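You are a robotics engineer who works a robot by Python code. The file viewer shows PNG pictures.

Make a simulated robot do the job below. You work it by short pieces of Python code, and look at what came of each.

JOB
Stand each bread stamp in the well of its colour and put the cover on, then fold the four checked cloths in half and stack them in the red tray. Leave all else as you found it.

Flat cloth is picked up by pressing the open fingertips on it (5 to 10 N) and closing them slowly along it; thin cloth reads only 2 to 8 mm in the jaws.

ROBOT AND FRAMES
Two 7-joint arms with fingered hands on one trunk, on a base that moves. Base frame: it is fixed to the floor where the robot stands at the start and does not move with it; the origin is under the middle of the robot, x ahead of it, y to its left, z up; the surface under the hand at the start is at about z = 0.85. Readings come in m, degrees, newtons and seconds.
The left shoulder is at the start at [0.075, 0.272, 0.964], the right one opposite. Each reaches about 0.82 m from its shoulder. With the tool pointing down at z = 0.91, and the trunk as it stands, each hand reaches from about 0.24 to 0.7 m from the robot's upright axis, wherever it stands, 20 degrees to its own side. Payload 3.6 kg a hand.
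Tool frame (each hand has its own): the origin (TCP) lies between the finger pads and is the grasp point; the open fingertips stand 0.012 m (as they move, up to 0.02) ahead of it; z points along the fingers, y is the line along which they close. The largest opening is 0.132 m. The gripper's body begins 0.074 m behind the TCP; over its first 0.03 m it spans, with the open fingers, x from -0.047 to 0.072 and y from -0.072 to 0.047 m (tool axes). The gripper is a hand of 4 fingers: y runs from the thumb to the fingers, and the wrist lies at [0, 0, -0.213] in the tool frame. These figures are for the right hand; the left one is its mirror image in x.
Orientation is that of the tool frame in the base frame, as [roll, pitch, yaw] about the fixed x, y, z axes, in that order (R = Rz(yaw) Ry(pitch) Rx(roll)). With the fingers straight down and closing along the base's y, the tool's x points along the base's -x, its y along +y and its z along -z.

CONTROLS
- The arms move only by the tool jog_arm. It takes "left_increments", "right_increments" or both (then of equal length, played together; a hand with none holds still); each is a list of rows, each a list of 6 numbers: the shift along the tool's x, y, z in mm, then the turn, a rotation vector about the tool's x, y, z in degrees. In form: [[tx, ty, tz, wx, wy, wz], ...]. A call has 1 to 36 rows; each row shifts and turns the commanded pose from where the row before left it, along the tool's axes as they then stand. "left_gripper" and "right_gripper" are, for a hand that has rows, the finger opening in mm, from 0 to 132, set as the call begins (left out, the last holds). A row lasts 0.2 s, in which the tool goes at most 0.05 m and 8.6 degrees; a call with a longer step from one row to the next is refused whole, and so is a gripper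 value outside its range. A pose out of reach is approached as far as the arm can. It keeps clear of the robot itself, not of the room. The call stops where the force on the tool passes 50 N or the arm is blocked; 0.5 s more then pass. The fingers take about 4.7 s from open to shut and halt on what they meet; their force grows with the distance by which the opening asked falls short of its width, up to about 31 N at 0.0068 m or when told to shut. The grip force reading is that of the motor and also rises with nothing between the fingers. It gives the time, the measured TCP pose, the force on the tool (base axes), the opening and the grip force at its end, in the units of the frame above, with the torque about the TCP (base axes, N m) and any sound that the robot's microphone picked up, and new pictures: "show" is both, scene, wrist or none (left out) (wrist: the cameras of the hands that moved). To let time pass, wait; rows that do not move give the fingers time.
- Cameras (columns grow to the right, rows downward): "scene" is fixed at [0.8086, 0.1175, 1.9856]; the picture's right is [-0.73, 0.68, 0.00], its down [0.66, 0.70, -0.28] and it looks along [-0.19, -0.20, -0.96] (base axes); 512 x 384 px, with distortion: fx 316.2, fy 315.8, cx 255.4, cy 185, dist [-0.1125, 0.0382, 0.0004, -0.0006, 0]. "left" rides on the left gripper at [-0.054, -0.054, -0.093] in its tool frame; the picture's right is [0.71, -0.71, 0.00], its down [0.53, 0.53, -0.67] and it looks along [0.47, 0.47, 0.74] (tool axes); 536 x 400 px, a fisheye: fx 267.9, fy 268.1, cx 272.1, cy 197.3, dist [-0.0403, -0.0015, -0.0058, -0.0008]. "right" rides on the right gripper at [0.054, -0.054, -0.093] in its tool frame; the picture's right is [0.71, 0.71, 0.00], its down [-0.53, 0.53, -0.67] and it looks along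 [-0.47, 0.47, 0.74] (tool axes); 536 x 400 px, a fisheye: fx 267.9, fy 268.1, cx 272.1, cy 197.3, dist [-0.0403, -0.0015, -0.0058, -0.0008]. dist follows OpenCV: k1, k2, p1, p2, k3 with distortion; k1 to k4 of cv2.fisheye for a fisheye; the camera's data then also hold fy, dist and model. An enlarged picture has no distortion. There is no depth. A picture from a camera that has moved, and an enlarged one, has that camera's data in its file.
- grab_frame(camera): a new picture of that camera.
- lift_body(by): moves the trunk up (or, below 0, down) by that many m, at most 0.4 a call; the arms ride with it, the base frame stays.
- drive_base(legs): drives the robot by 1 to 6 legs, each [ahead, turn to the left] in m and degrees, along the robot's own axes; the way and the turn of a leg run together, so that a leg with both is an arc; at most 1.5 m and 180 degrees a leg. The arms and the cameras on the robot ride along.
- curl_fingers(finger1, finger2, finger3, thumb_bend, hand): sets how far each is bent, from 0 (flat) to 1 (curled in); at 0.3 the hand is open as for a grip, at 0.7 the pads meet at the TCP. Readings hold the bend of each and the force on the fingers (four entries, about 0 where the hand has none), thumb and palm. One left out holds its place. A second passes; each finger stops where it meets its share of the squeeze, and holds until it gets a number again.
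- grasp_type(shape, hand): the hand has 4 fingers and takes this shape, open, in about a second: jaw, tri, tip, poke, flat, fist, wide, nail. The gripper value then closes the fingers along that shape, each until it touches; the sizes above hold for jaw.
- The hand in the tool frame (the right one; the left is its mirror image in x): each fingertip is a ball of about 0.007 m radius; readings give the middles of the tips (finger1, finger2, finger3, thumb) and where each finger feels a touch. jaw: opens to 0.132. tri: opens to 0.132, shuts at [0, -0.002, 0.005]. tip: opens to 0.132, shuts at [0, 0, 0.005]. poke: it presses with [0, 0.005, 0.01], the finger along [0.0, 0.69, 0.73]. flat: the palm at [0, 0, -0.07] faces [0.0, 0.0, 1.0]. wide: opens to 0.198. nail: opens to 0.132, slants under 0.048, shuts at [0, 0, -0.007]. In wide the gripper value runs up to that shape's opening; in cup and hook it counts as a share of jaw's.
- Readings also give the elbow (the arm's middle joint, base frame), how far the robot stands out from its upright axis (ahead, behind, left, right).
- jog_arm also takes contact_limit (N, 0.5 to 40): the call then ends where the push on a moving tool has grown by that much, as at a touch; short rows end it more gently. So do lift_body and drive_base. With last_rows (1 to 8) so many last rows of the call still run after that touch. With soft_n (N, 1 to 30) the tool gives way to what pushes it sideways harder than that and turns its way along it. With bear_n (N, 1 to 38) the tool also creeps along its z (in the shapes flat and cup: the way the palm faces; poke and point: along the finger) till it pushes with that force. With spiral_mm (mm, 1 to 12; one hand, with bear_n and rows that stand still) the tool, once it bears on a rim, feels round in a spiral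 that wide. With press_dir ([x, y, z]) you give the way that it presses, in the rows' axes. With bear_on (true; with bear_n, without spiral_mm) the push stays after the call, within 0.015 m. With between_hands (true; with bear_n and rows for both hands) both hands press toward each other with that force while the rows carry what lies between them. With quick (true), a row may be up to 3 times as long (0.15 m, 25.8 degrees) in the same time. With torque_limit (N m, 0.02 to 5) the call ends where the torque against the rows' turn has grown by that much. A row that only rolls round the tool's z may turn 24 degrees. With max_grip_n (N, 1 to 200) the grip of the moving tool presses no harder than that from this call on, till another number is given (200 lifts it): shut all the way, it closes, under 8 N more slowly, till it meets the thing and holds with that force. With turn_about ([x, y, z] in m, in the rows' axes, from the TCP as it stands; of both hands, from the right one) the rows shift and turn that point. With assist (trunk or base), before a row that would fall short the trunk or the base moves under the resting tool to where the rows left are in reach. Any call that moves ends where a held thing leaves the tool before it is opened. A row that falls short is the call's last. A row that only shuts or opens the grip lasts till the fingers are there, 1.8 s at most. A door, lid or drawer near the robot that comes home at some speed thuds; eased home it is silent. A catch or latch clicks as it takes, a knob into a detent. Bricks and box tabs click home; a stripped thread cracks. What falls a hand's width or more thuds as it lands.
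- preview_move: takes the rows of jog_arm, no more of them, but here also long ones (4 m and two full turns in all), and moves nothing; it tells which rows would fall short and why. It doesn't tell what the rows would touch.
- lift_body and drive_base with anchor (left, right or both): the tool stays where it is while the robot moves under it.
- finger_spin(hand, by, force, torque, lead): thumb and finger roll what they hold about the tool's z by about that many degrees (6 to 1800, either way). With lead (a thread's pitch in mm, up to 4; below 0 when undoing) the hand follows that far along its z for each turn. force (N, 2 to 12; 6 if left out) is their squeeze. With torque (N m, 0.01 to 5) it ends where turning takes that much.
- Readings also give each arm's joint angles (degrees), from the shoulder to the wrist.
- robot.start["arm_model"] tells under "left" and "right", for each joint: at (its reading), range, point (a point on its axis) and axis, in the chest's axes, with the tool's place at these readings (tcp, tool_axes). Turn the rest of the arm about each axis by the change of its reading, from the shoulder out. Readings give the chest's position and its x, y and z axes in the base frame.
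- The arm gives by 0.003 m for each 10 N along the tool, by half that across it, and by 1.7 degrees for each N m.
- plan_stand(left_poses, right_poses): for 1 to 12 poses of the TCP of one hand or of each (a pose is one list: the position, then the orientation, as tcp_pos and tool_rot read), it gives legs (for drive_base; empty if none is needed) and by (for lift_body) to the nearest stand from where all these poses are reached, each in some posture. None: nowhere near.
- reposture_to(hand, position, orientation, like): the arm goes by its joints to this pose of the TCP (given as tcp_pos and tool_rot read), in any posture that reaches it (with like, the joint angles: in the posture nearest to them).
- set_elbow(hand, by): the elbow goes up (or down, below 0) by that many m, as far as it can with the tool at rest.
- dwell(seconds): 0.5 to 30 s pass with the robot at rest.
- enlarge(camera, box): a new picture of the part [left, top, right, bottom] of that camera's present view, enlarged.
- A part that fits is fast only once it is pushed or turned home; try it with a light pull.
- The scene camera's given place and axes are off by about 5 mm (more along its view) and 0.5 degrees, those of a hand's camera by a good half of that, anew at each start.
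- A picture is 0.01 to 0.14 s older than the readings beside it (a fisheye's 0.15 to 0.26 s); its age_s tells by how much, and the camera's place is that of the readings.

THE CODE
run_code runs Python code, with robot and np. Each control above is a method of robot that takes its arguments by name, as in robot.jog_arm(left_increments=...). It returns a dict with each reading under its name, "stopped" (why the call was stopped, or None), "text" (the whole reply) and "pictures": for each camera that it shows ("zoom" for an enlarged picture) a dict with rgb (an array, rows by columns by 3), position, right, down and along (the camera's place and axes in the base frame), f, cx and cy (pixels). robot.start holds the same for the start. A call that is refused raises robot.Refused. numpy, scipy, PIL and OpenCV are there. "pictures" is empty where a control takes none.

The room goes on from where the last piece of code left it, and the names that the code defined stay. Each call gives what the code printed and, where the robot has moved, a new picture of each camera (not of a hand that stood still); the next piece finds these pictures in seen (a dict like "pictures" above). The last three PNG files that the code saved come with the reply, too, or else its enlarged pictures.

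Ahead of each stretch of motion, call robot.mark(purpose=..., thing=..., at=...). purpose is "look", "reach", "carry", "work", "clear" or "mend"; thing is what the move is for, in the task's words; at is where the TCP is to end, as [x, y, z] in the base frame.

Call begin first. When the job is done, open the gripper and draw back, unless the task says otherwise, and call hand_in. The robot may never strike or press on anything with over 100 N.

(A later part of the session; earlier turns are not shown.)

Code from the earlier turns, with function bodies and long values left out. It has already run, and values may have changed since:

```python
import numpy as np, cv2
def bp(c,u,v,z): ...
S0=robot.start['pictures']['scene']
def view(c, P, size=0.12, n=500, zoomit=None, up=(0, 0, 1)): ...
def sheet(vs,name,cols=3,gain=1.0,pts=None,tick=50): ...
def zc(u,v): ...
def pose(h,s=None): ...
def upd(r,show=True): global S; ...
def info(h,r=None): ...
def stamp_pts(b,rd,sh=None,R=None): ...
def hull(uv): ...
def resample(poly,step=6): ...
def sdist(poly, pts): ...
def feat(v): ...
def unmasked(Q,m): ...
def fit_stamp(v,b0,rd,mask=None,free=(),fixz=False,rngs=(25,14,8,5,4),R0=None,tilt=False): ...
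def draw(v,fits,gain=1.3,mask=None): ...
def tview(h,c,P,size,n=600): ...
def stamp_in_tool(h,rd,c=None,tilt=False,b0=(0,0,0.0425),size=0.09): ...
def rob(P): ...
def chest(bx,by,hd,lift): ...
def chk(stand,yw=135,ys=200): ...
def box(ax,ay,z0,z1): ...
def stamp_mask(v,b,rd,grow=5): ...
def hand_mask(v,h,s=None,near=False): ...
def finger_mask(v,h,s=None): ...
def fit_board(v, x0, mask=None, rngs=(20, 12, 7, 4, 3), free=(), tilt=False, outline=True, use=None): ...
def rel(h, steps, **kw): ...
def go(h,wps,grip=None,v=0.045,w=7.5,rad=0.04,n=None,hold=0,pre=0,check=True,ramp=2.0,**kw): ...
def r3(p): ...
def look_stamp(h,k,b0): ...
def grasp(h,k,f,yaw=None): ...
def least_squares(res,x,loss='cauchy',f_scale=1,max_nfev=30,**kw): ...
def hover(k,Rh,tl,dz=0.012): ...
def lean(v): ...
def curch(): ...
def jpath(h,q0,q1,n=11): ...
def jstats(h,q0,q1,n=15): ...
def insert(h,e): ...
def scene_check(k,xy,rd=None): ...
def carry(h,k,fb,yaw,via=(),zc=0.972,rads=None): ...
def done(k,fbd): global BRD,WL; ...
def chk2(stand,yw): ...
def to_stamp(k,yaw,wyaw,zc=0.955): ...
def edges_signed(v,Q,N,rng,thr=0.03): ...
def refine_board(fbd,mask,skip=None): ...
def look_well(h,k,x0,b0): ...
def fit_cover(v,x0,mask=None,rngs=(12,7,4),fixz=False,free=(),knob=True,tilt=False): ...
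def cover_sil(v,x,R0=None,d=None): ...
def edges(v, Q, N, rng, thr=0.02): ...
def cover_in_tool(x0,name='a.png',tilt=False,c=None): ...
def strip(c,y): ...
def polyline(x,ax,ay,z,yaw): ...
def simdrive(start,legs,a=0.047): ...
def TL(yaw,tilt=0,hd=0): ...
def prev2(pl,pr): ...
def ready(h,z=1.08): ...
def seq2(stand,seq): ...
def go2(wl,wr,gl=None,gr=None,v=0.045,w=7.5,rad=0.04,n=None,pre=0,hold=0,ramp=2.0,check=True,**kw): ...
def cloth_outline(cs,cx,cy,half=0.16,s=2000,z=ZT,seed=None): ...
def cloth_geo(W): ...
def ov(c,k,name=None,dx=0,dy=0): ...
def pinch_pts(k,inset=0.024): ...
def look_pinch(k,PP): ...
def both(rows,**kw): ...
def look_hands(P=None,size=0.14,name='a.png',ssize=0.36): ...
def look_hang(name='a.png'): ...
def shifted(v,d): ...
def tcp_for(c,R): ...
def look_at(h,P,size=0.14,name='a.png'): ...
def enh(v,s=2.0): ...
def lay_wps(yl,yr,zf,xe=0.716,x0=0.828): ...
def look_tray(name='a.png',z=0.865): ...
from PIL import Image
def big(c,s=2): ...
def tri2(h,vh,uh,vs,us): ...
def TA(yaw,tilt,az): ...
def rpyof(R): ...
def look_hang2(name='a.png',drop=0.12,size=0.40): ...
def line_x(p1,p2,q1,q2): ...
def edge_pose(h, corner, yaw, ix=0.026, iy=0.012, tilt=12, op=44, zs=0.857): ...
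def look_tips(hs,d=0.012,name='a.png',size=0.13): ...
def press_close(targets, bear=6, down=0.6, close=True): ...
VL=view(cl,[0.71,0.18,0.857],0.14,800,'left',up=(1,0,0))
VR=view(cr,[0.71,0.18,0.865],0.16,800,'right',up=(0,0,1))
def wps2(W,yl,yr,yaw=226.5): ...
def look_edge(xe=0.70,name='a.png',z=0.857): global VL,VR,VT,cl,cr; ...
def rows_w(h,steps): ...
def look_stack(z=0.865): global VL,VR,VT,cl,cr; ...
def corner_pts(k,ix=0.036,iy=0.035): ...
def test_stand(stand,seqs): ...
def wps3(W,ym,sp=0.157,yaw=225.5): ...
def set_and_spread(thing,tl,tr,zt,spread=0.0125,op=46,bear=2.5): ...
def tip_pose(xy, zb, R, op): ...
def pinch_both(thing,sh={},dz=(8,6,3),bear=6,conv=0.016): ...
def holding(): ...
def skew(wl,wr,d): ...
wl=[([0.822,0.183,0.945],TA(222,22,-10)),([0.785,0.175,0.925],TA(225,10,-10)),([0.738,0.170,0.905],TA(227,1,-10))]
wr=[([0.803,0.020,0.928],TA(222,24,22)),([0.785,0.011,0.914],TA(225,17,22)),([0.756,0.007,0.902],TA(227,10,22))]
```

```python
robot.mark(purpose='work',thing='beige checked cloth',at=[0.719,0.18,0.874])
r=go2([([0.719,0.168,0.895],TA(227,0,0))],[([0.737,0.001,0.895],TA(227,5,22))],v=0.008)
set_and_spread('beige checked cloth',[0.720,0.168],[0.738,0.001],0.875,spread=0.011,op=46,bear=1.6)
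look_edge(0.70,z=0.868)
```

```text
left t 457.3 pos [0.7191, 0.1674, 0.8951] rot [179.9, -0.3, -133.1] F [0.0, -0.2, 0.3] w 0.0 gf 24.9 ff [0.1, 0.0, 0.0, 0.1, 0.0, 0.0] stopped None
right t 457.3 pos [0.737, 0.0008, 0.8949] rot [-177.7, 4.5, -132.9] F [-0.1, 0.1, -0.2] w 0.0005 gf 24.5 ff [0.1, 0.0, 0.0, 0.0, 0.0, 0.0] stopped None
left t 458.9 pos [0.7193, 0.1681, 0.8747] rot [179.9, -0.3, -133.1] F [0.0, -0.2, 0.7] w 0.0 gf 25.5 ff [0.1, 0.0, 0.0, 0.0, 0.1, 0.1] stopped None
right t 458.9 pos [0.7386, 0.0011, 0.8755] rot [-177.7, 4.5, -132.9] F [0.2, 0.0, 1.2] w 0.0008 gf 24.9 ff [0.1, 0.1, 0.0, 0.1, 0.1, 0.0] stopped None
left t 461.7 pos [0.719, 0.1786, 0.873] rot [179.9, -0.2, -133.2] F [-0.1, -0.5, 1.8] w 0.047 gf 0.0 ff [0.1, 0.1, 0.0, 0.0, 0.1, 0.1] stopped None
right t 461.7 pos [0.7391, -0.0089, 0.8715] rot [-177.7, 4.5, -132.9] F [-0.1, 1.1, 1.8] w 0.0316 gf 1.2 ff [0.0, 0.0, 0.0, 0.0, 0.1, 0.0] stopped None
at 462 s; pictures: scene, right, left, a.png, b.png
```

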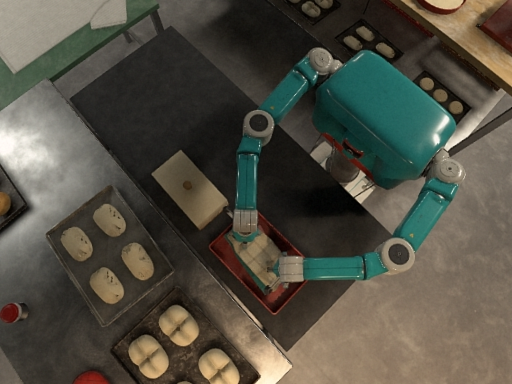

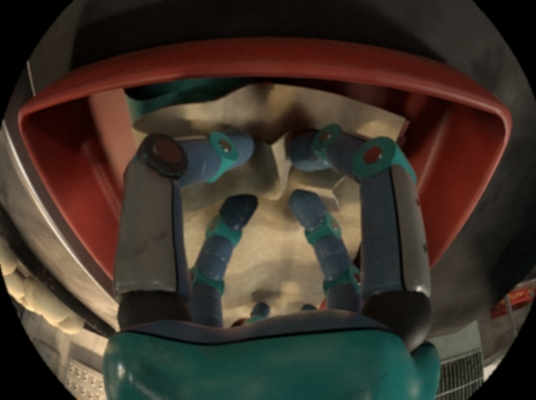

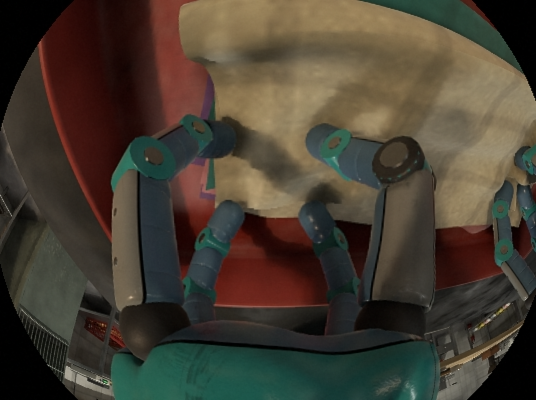

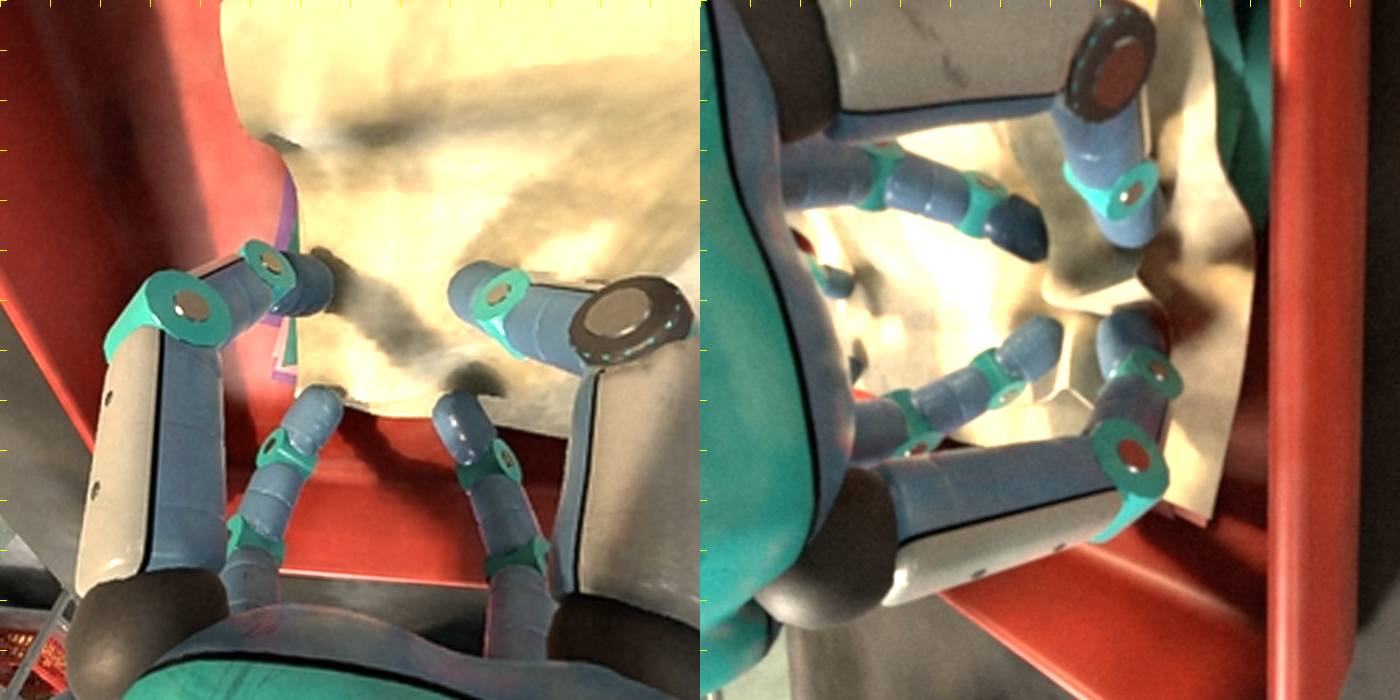

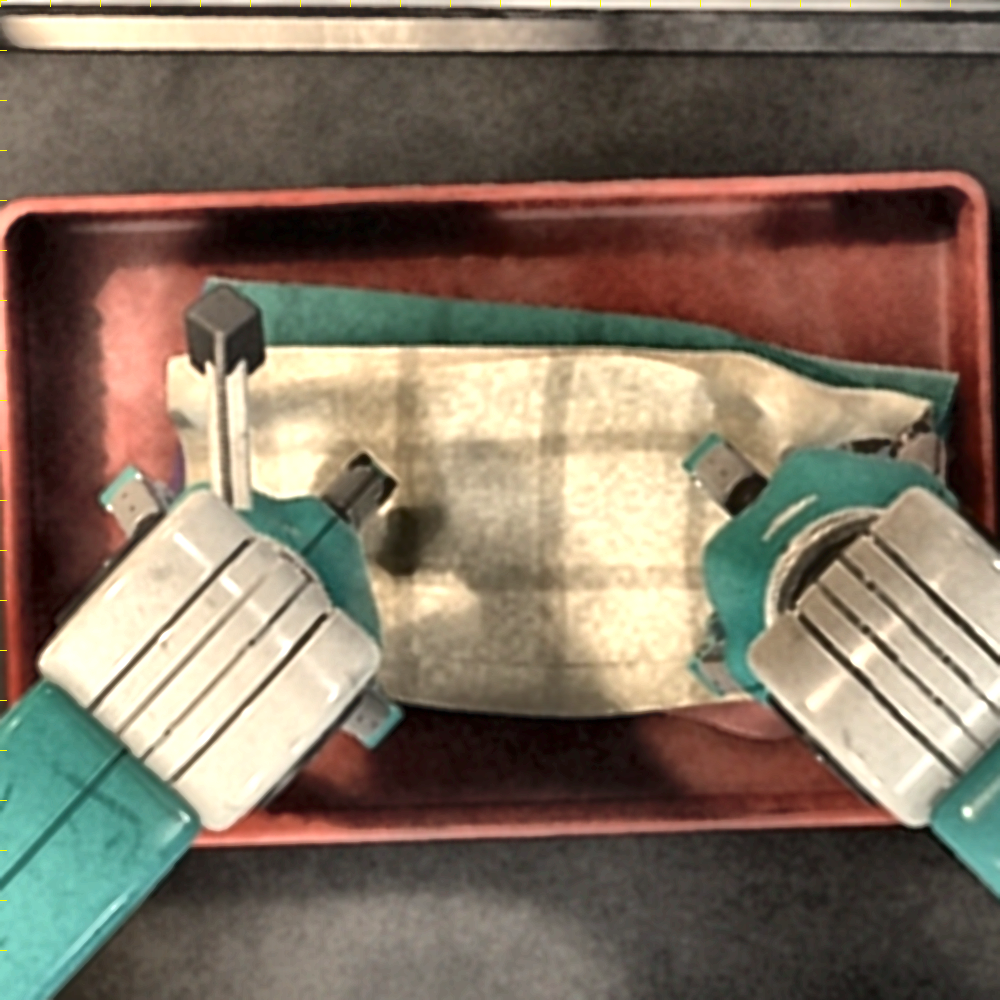

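```python
robot.mark(purpose='clear',thing='beige checked cloth',at=[0.70,0.19,0.95])
r=upd(robot.jog_arm(right_increments=rows_w('right',[[-0.001,0,0.0015],[-0.002,-0.001,0.0005],[-0.002,-0.001,0],[-0.002,-0.001,0],[-0.001,0,0]]),right_gripper=48)); info('right')
pl,Rl=pose('left'); pr,Rr=pose('right')
r=go2([(pl+[0,0,0.06],Rl),([0.665,0.195,0.97],Rl)],[(pr+[0,0,0.06],Rr),([0.675,-0.02,0.97],TA(227,0,0))],v=0.022,rad=0.03)
look_stack(0.875)
```

```text
right t 463.8 pos [0.7311, -0.013, 0.8728] rot [-177.8, 4.4, -132.9] F [-0.3, -0.1, 0.0] w 0.0448 gf 7.0 ff [0.0, 0.0, 0.1, 0.0, 0.0, 0.0] stopped None
left t 466.2 pos [0.665, 0.1943, 0.9693] rot [-180.0, -0.3, -133.1] F [0.1, 0.0, 0.1] w 0.0467 gf 0.0 ff [0.0, 0.0, 0.0, 0.0, 0.1, 0.0] stopped None
right t 466.2 pos [0.6749, -0.0202, 0.9697] rot [-179.8, 0.2, -133.1] F [-0.1, -0.2, -0.3] w 0.0456 gf 0.0 ff [0.0, 0.1, 0.0, 0.1, 0.0, 0.0] stopped None
at 466 s; pictures: scene, right, left, a.png, b.png
```

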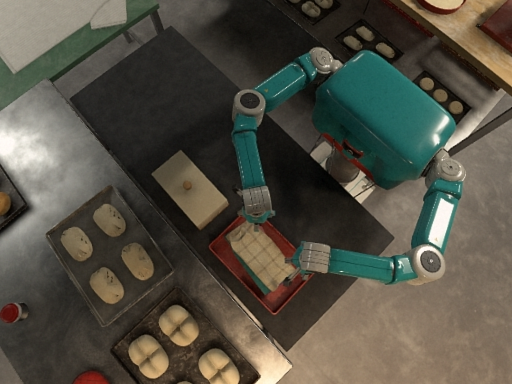

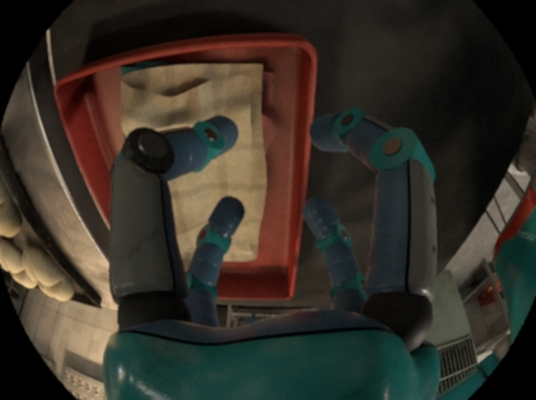

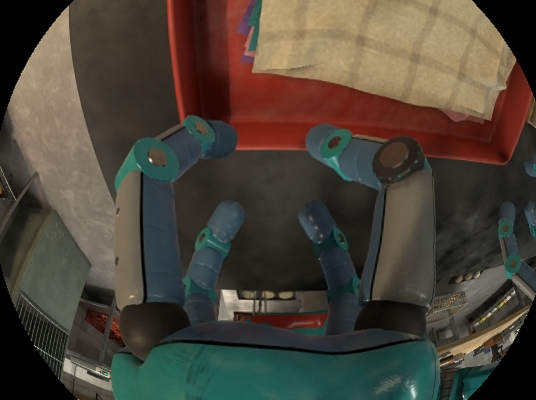

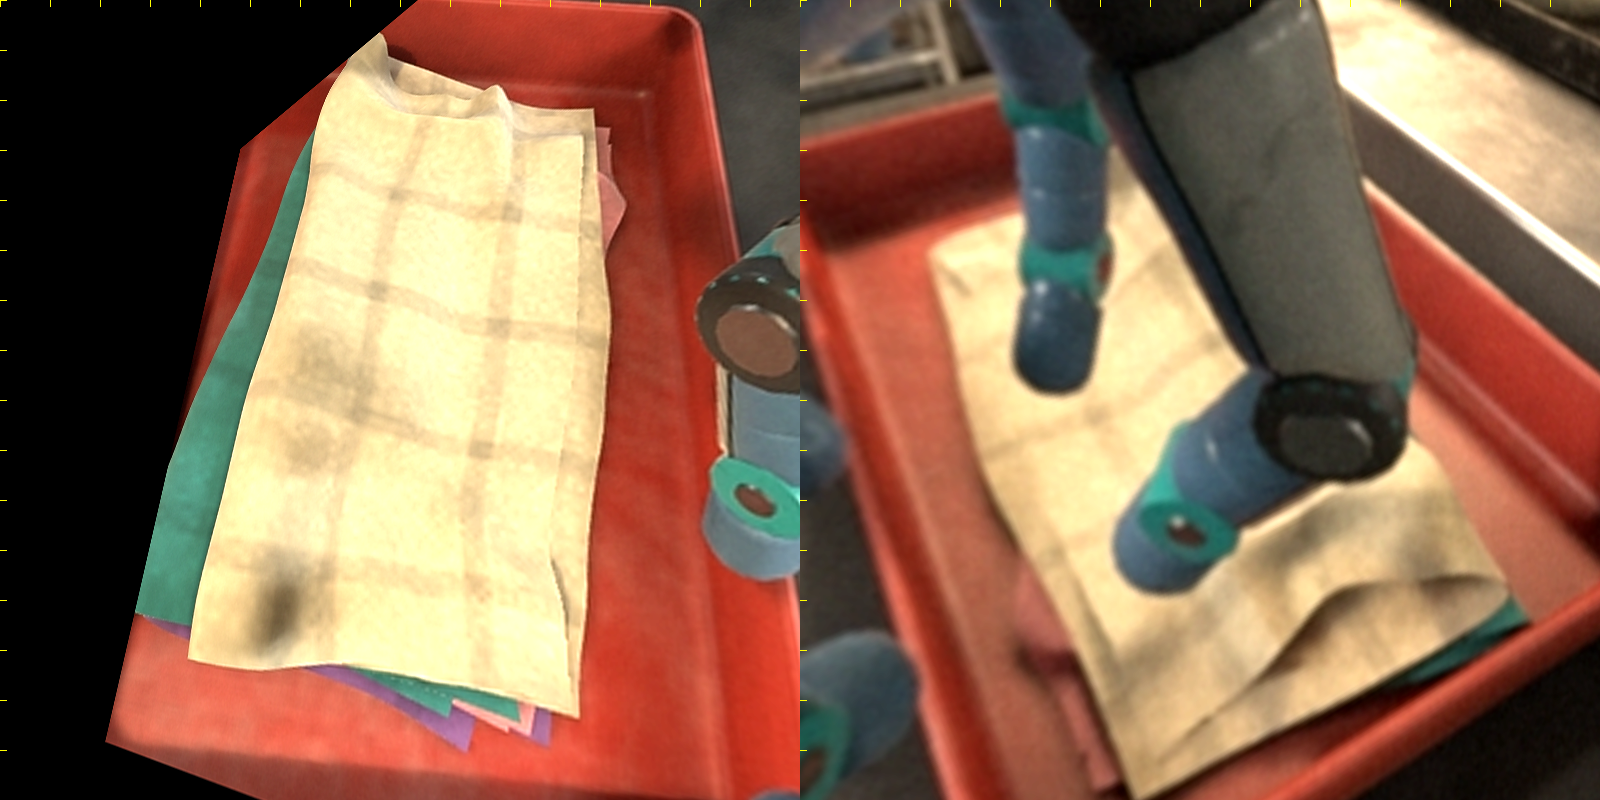

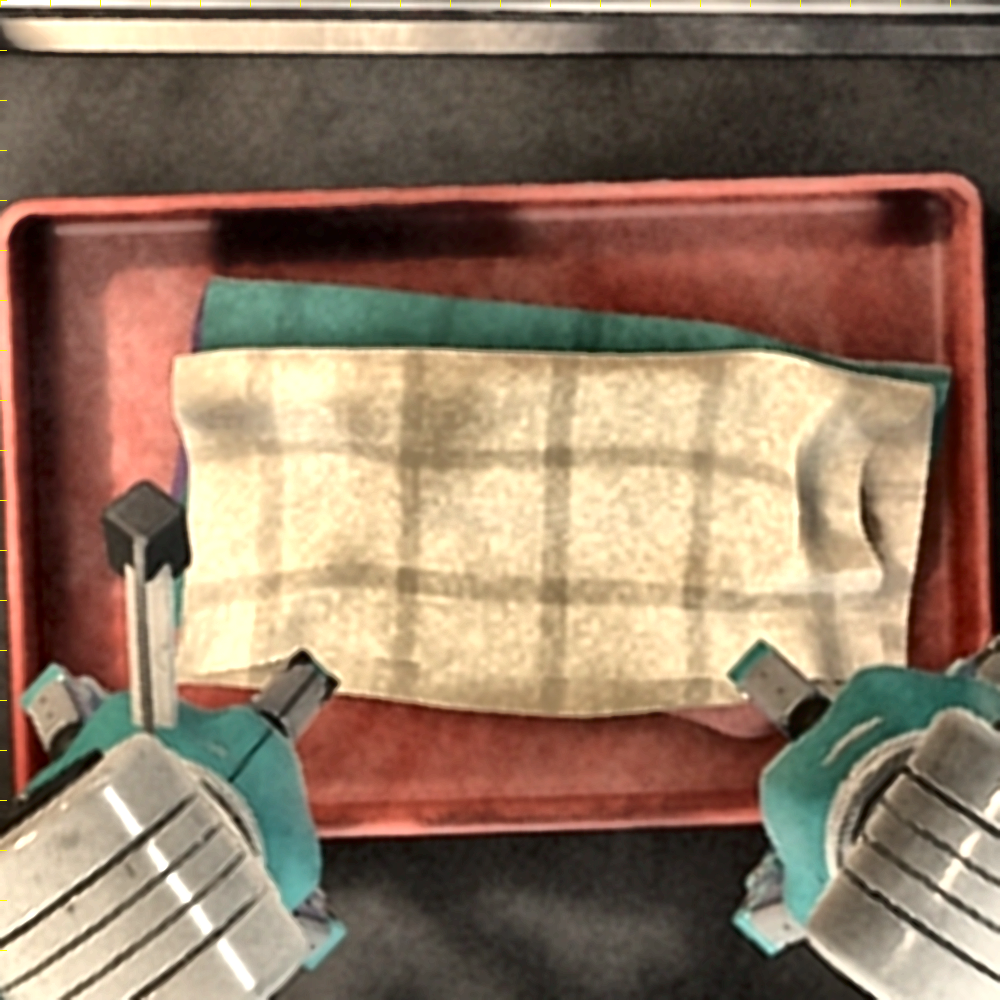

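```python
robot.mark(purpose='clear',thing='red tray with the checked cloths',at=[0.49,0.21,1.02])
r=go2([([0.49,0.21,1.02],TA(227,0,0))],[([0.49,-0.09,1.02],TA(227,0,0))],gl=90,gr=90,v=0.028)
cs=robot.grab_frame(camera='scene')['pictures']['scene']; c0=robot.start['pictures']['scene']
Image.fromarray(np.hstack([big(c0),big(cs)])).save('c.png')
VT=look_tray('b.png',0.872)
cl=robot.grab_frame(camera='left')['pictures']['left']; cr=robot.grab_frame(camera='right')['pictures']['right']
VBx=view(S0,[0.773,-0.265,0.9],0.36,700,'scene',up=(1,0,0)); VRx=view(cr,[0.76,-0.1,0.88],0.55,700,'right',up=(0,0,1))
sheet([VBx,VRx],'a.png',cols=2,gain=1.5)
```

```text
left t 468.6 pos [0.4898, 0.2095, 1.0199] rot [-179.8, 0.3, -133.0] F [0.3, 0.2, 0.2] w 0.0875 gf 0.0 ff [0.0, 0.1, 0.1, 0.1, 0.0, 0.0] stopped None
right t 468.6 pos [0.4902, -0.0895, 1.0206] rot [179.9, -0.2, -133.2] F [-0.1, 0.2, -0.4] w 0.0886 gf 0.1 ff [0.0, 0.0, 0.1, 0.1, 0.1, 0.0] stopped None
at 469 s; pictures: scene, right, left, b.png, a.png
```

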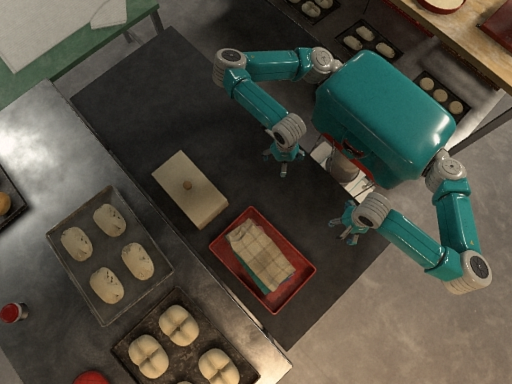

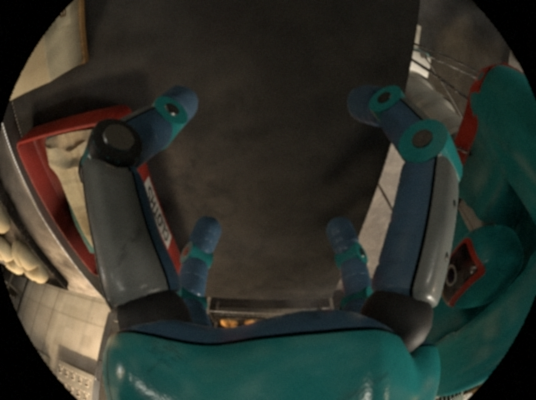

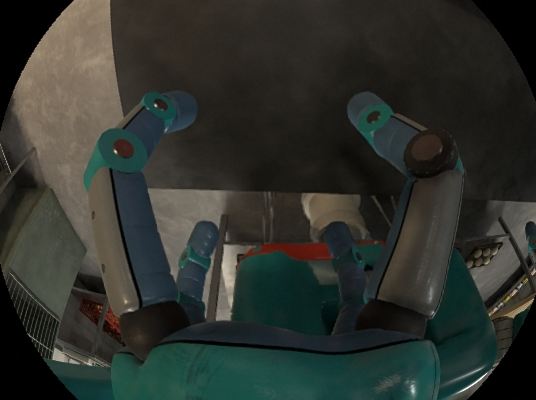

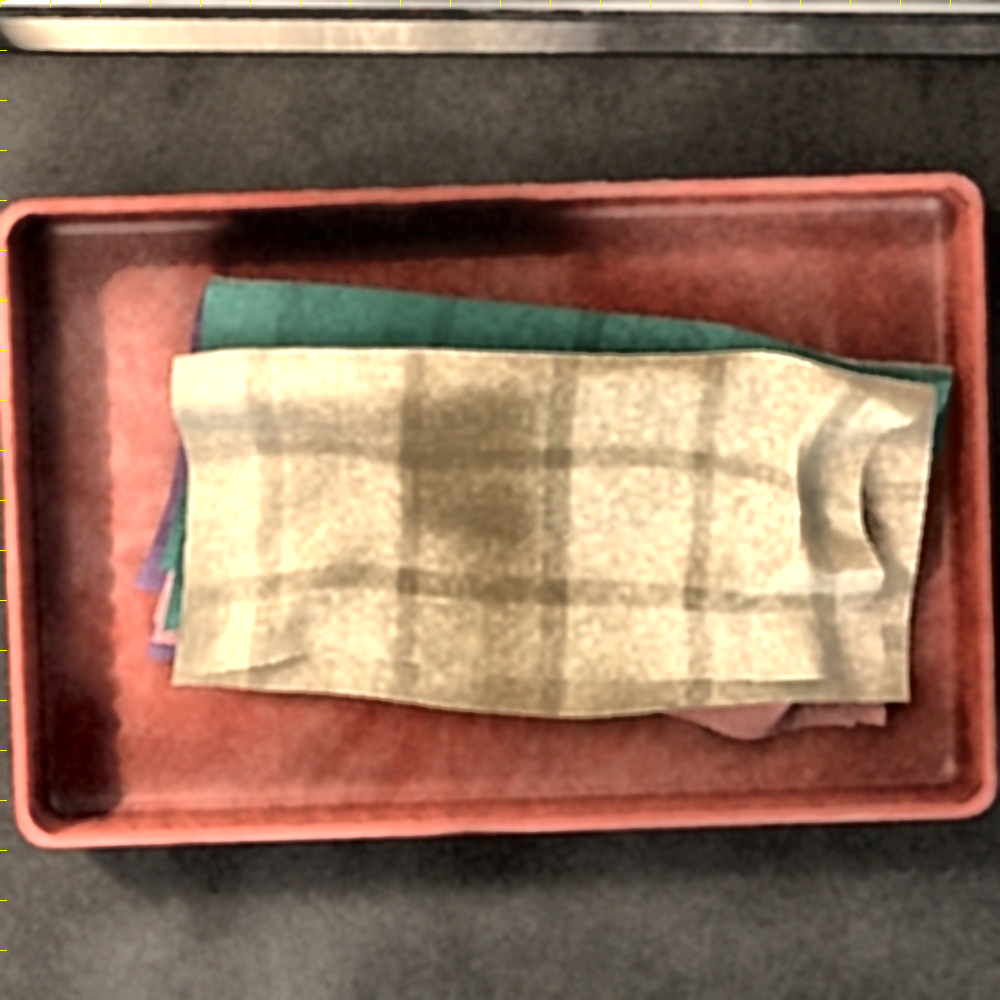

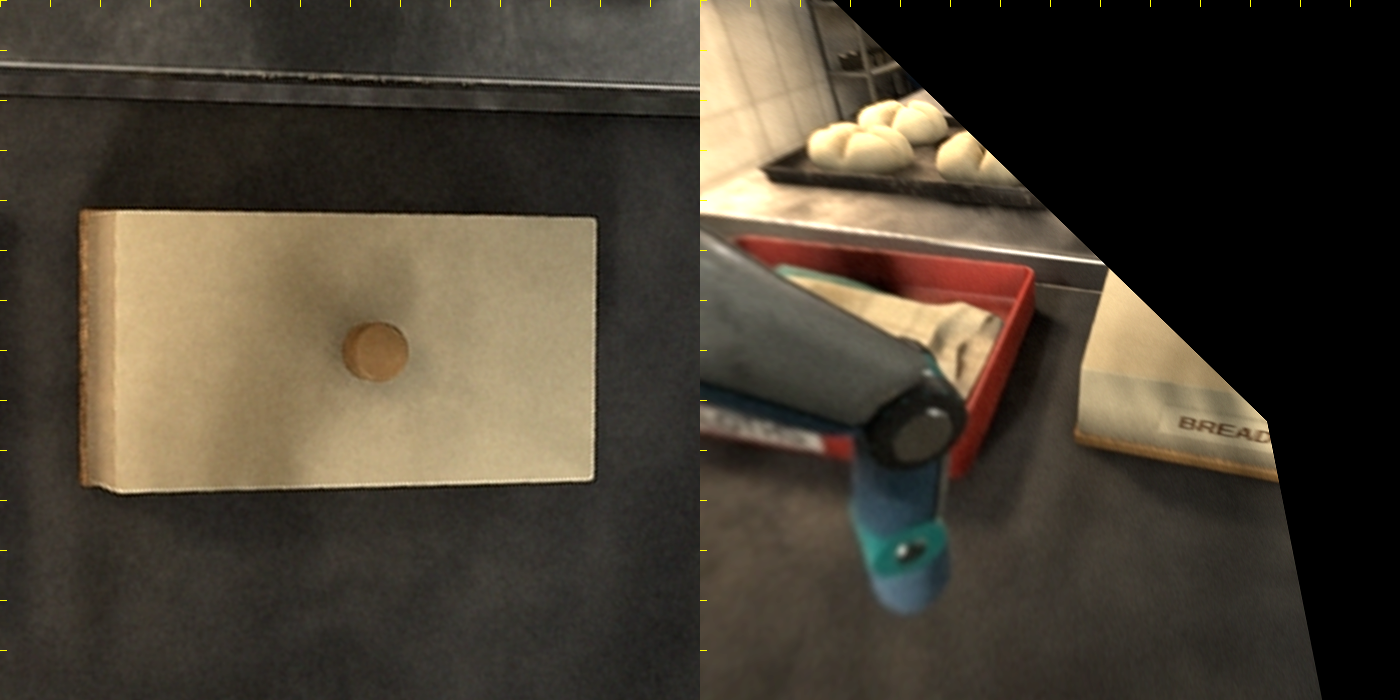

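View /workdir/runs/start0/c.png

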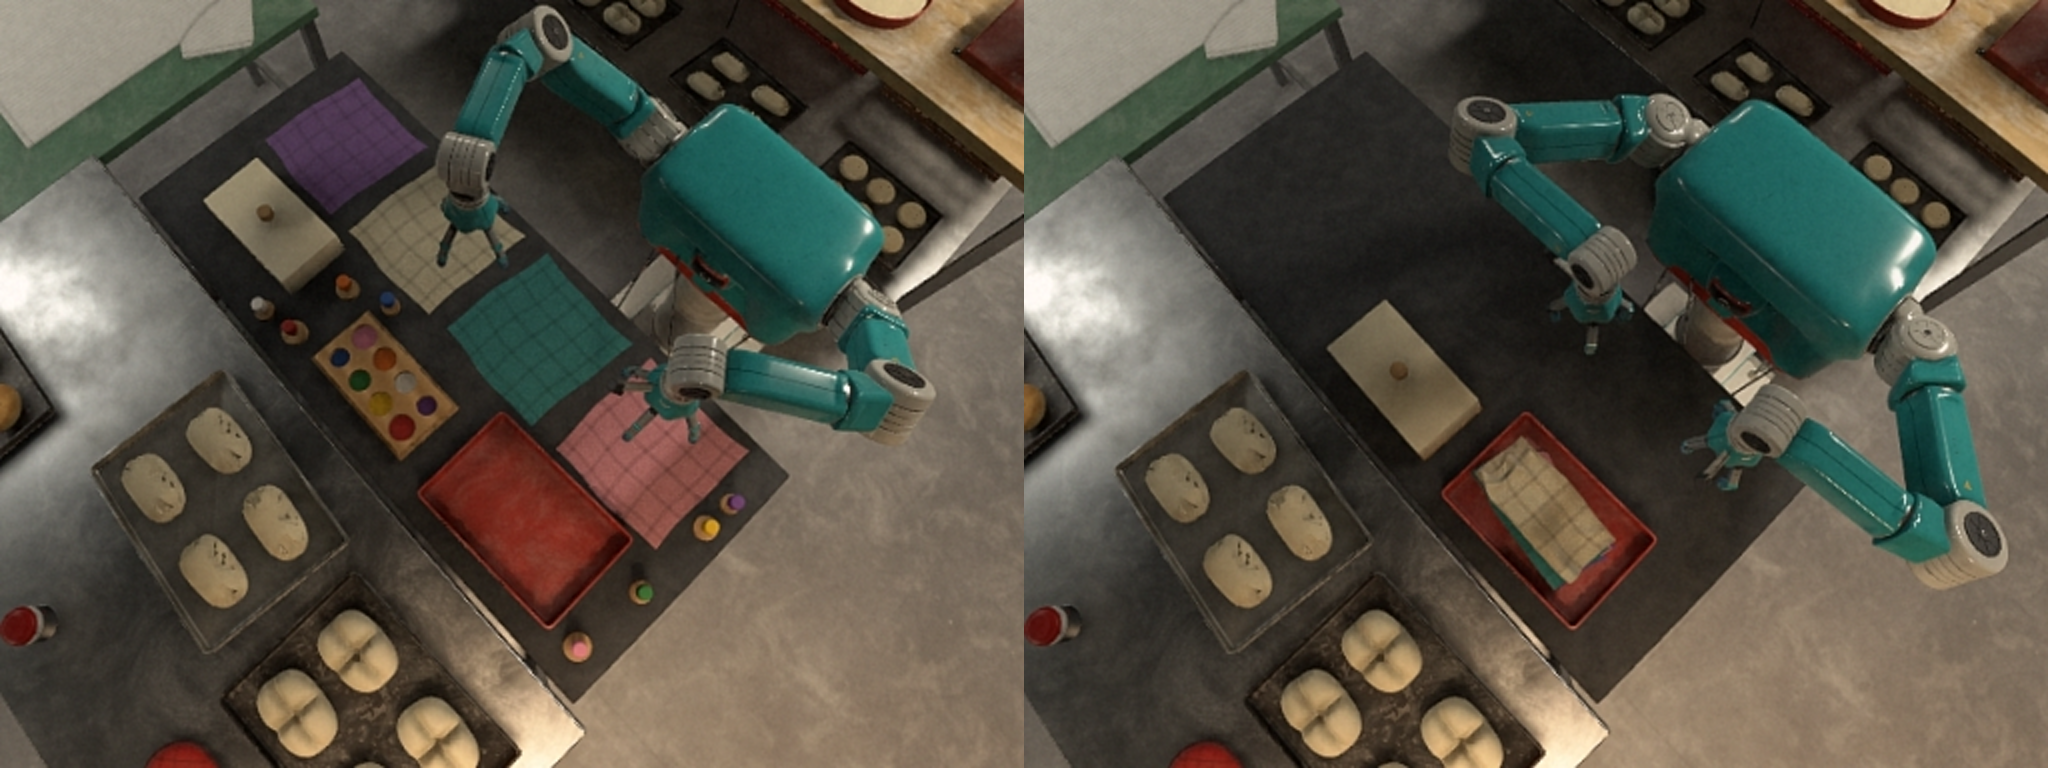

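Request:
hand_in()

```text
Handed in.
```

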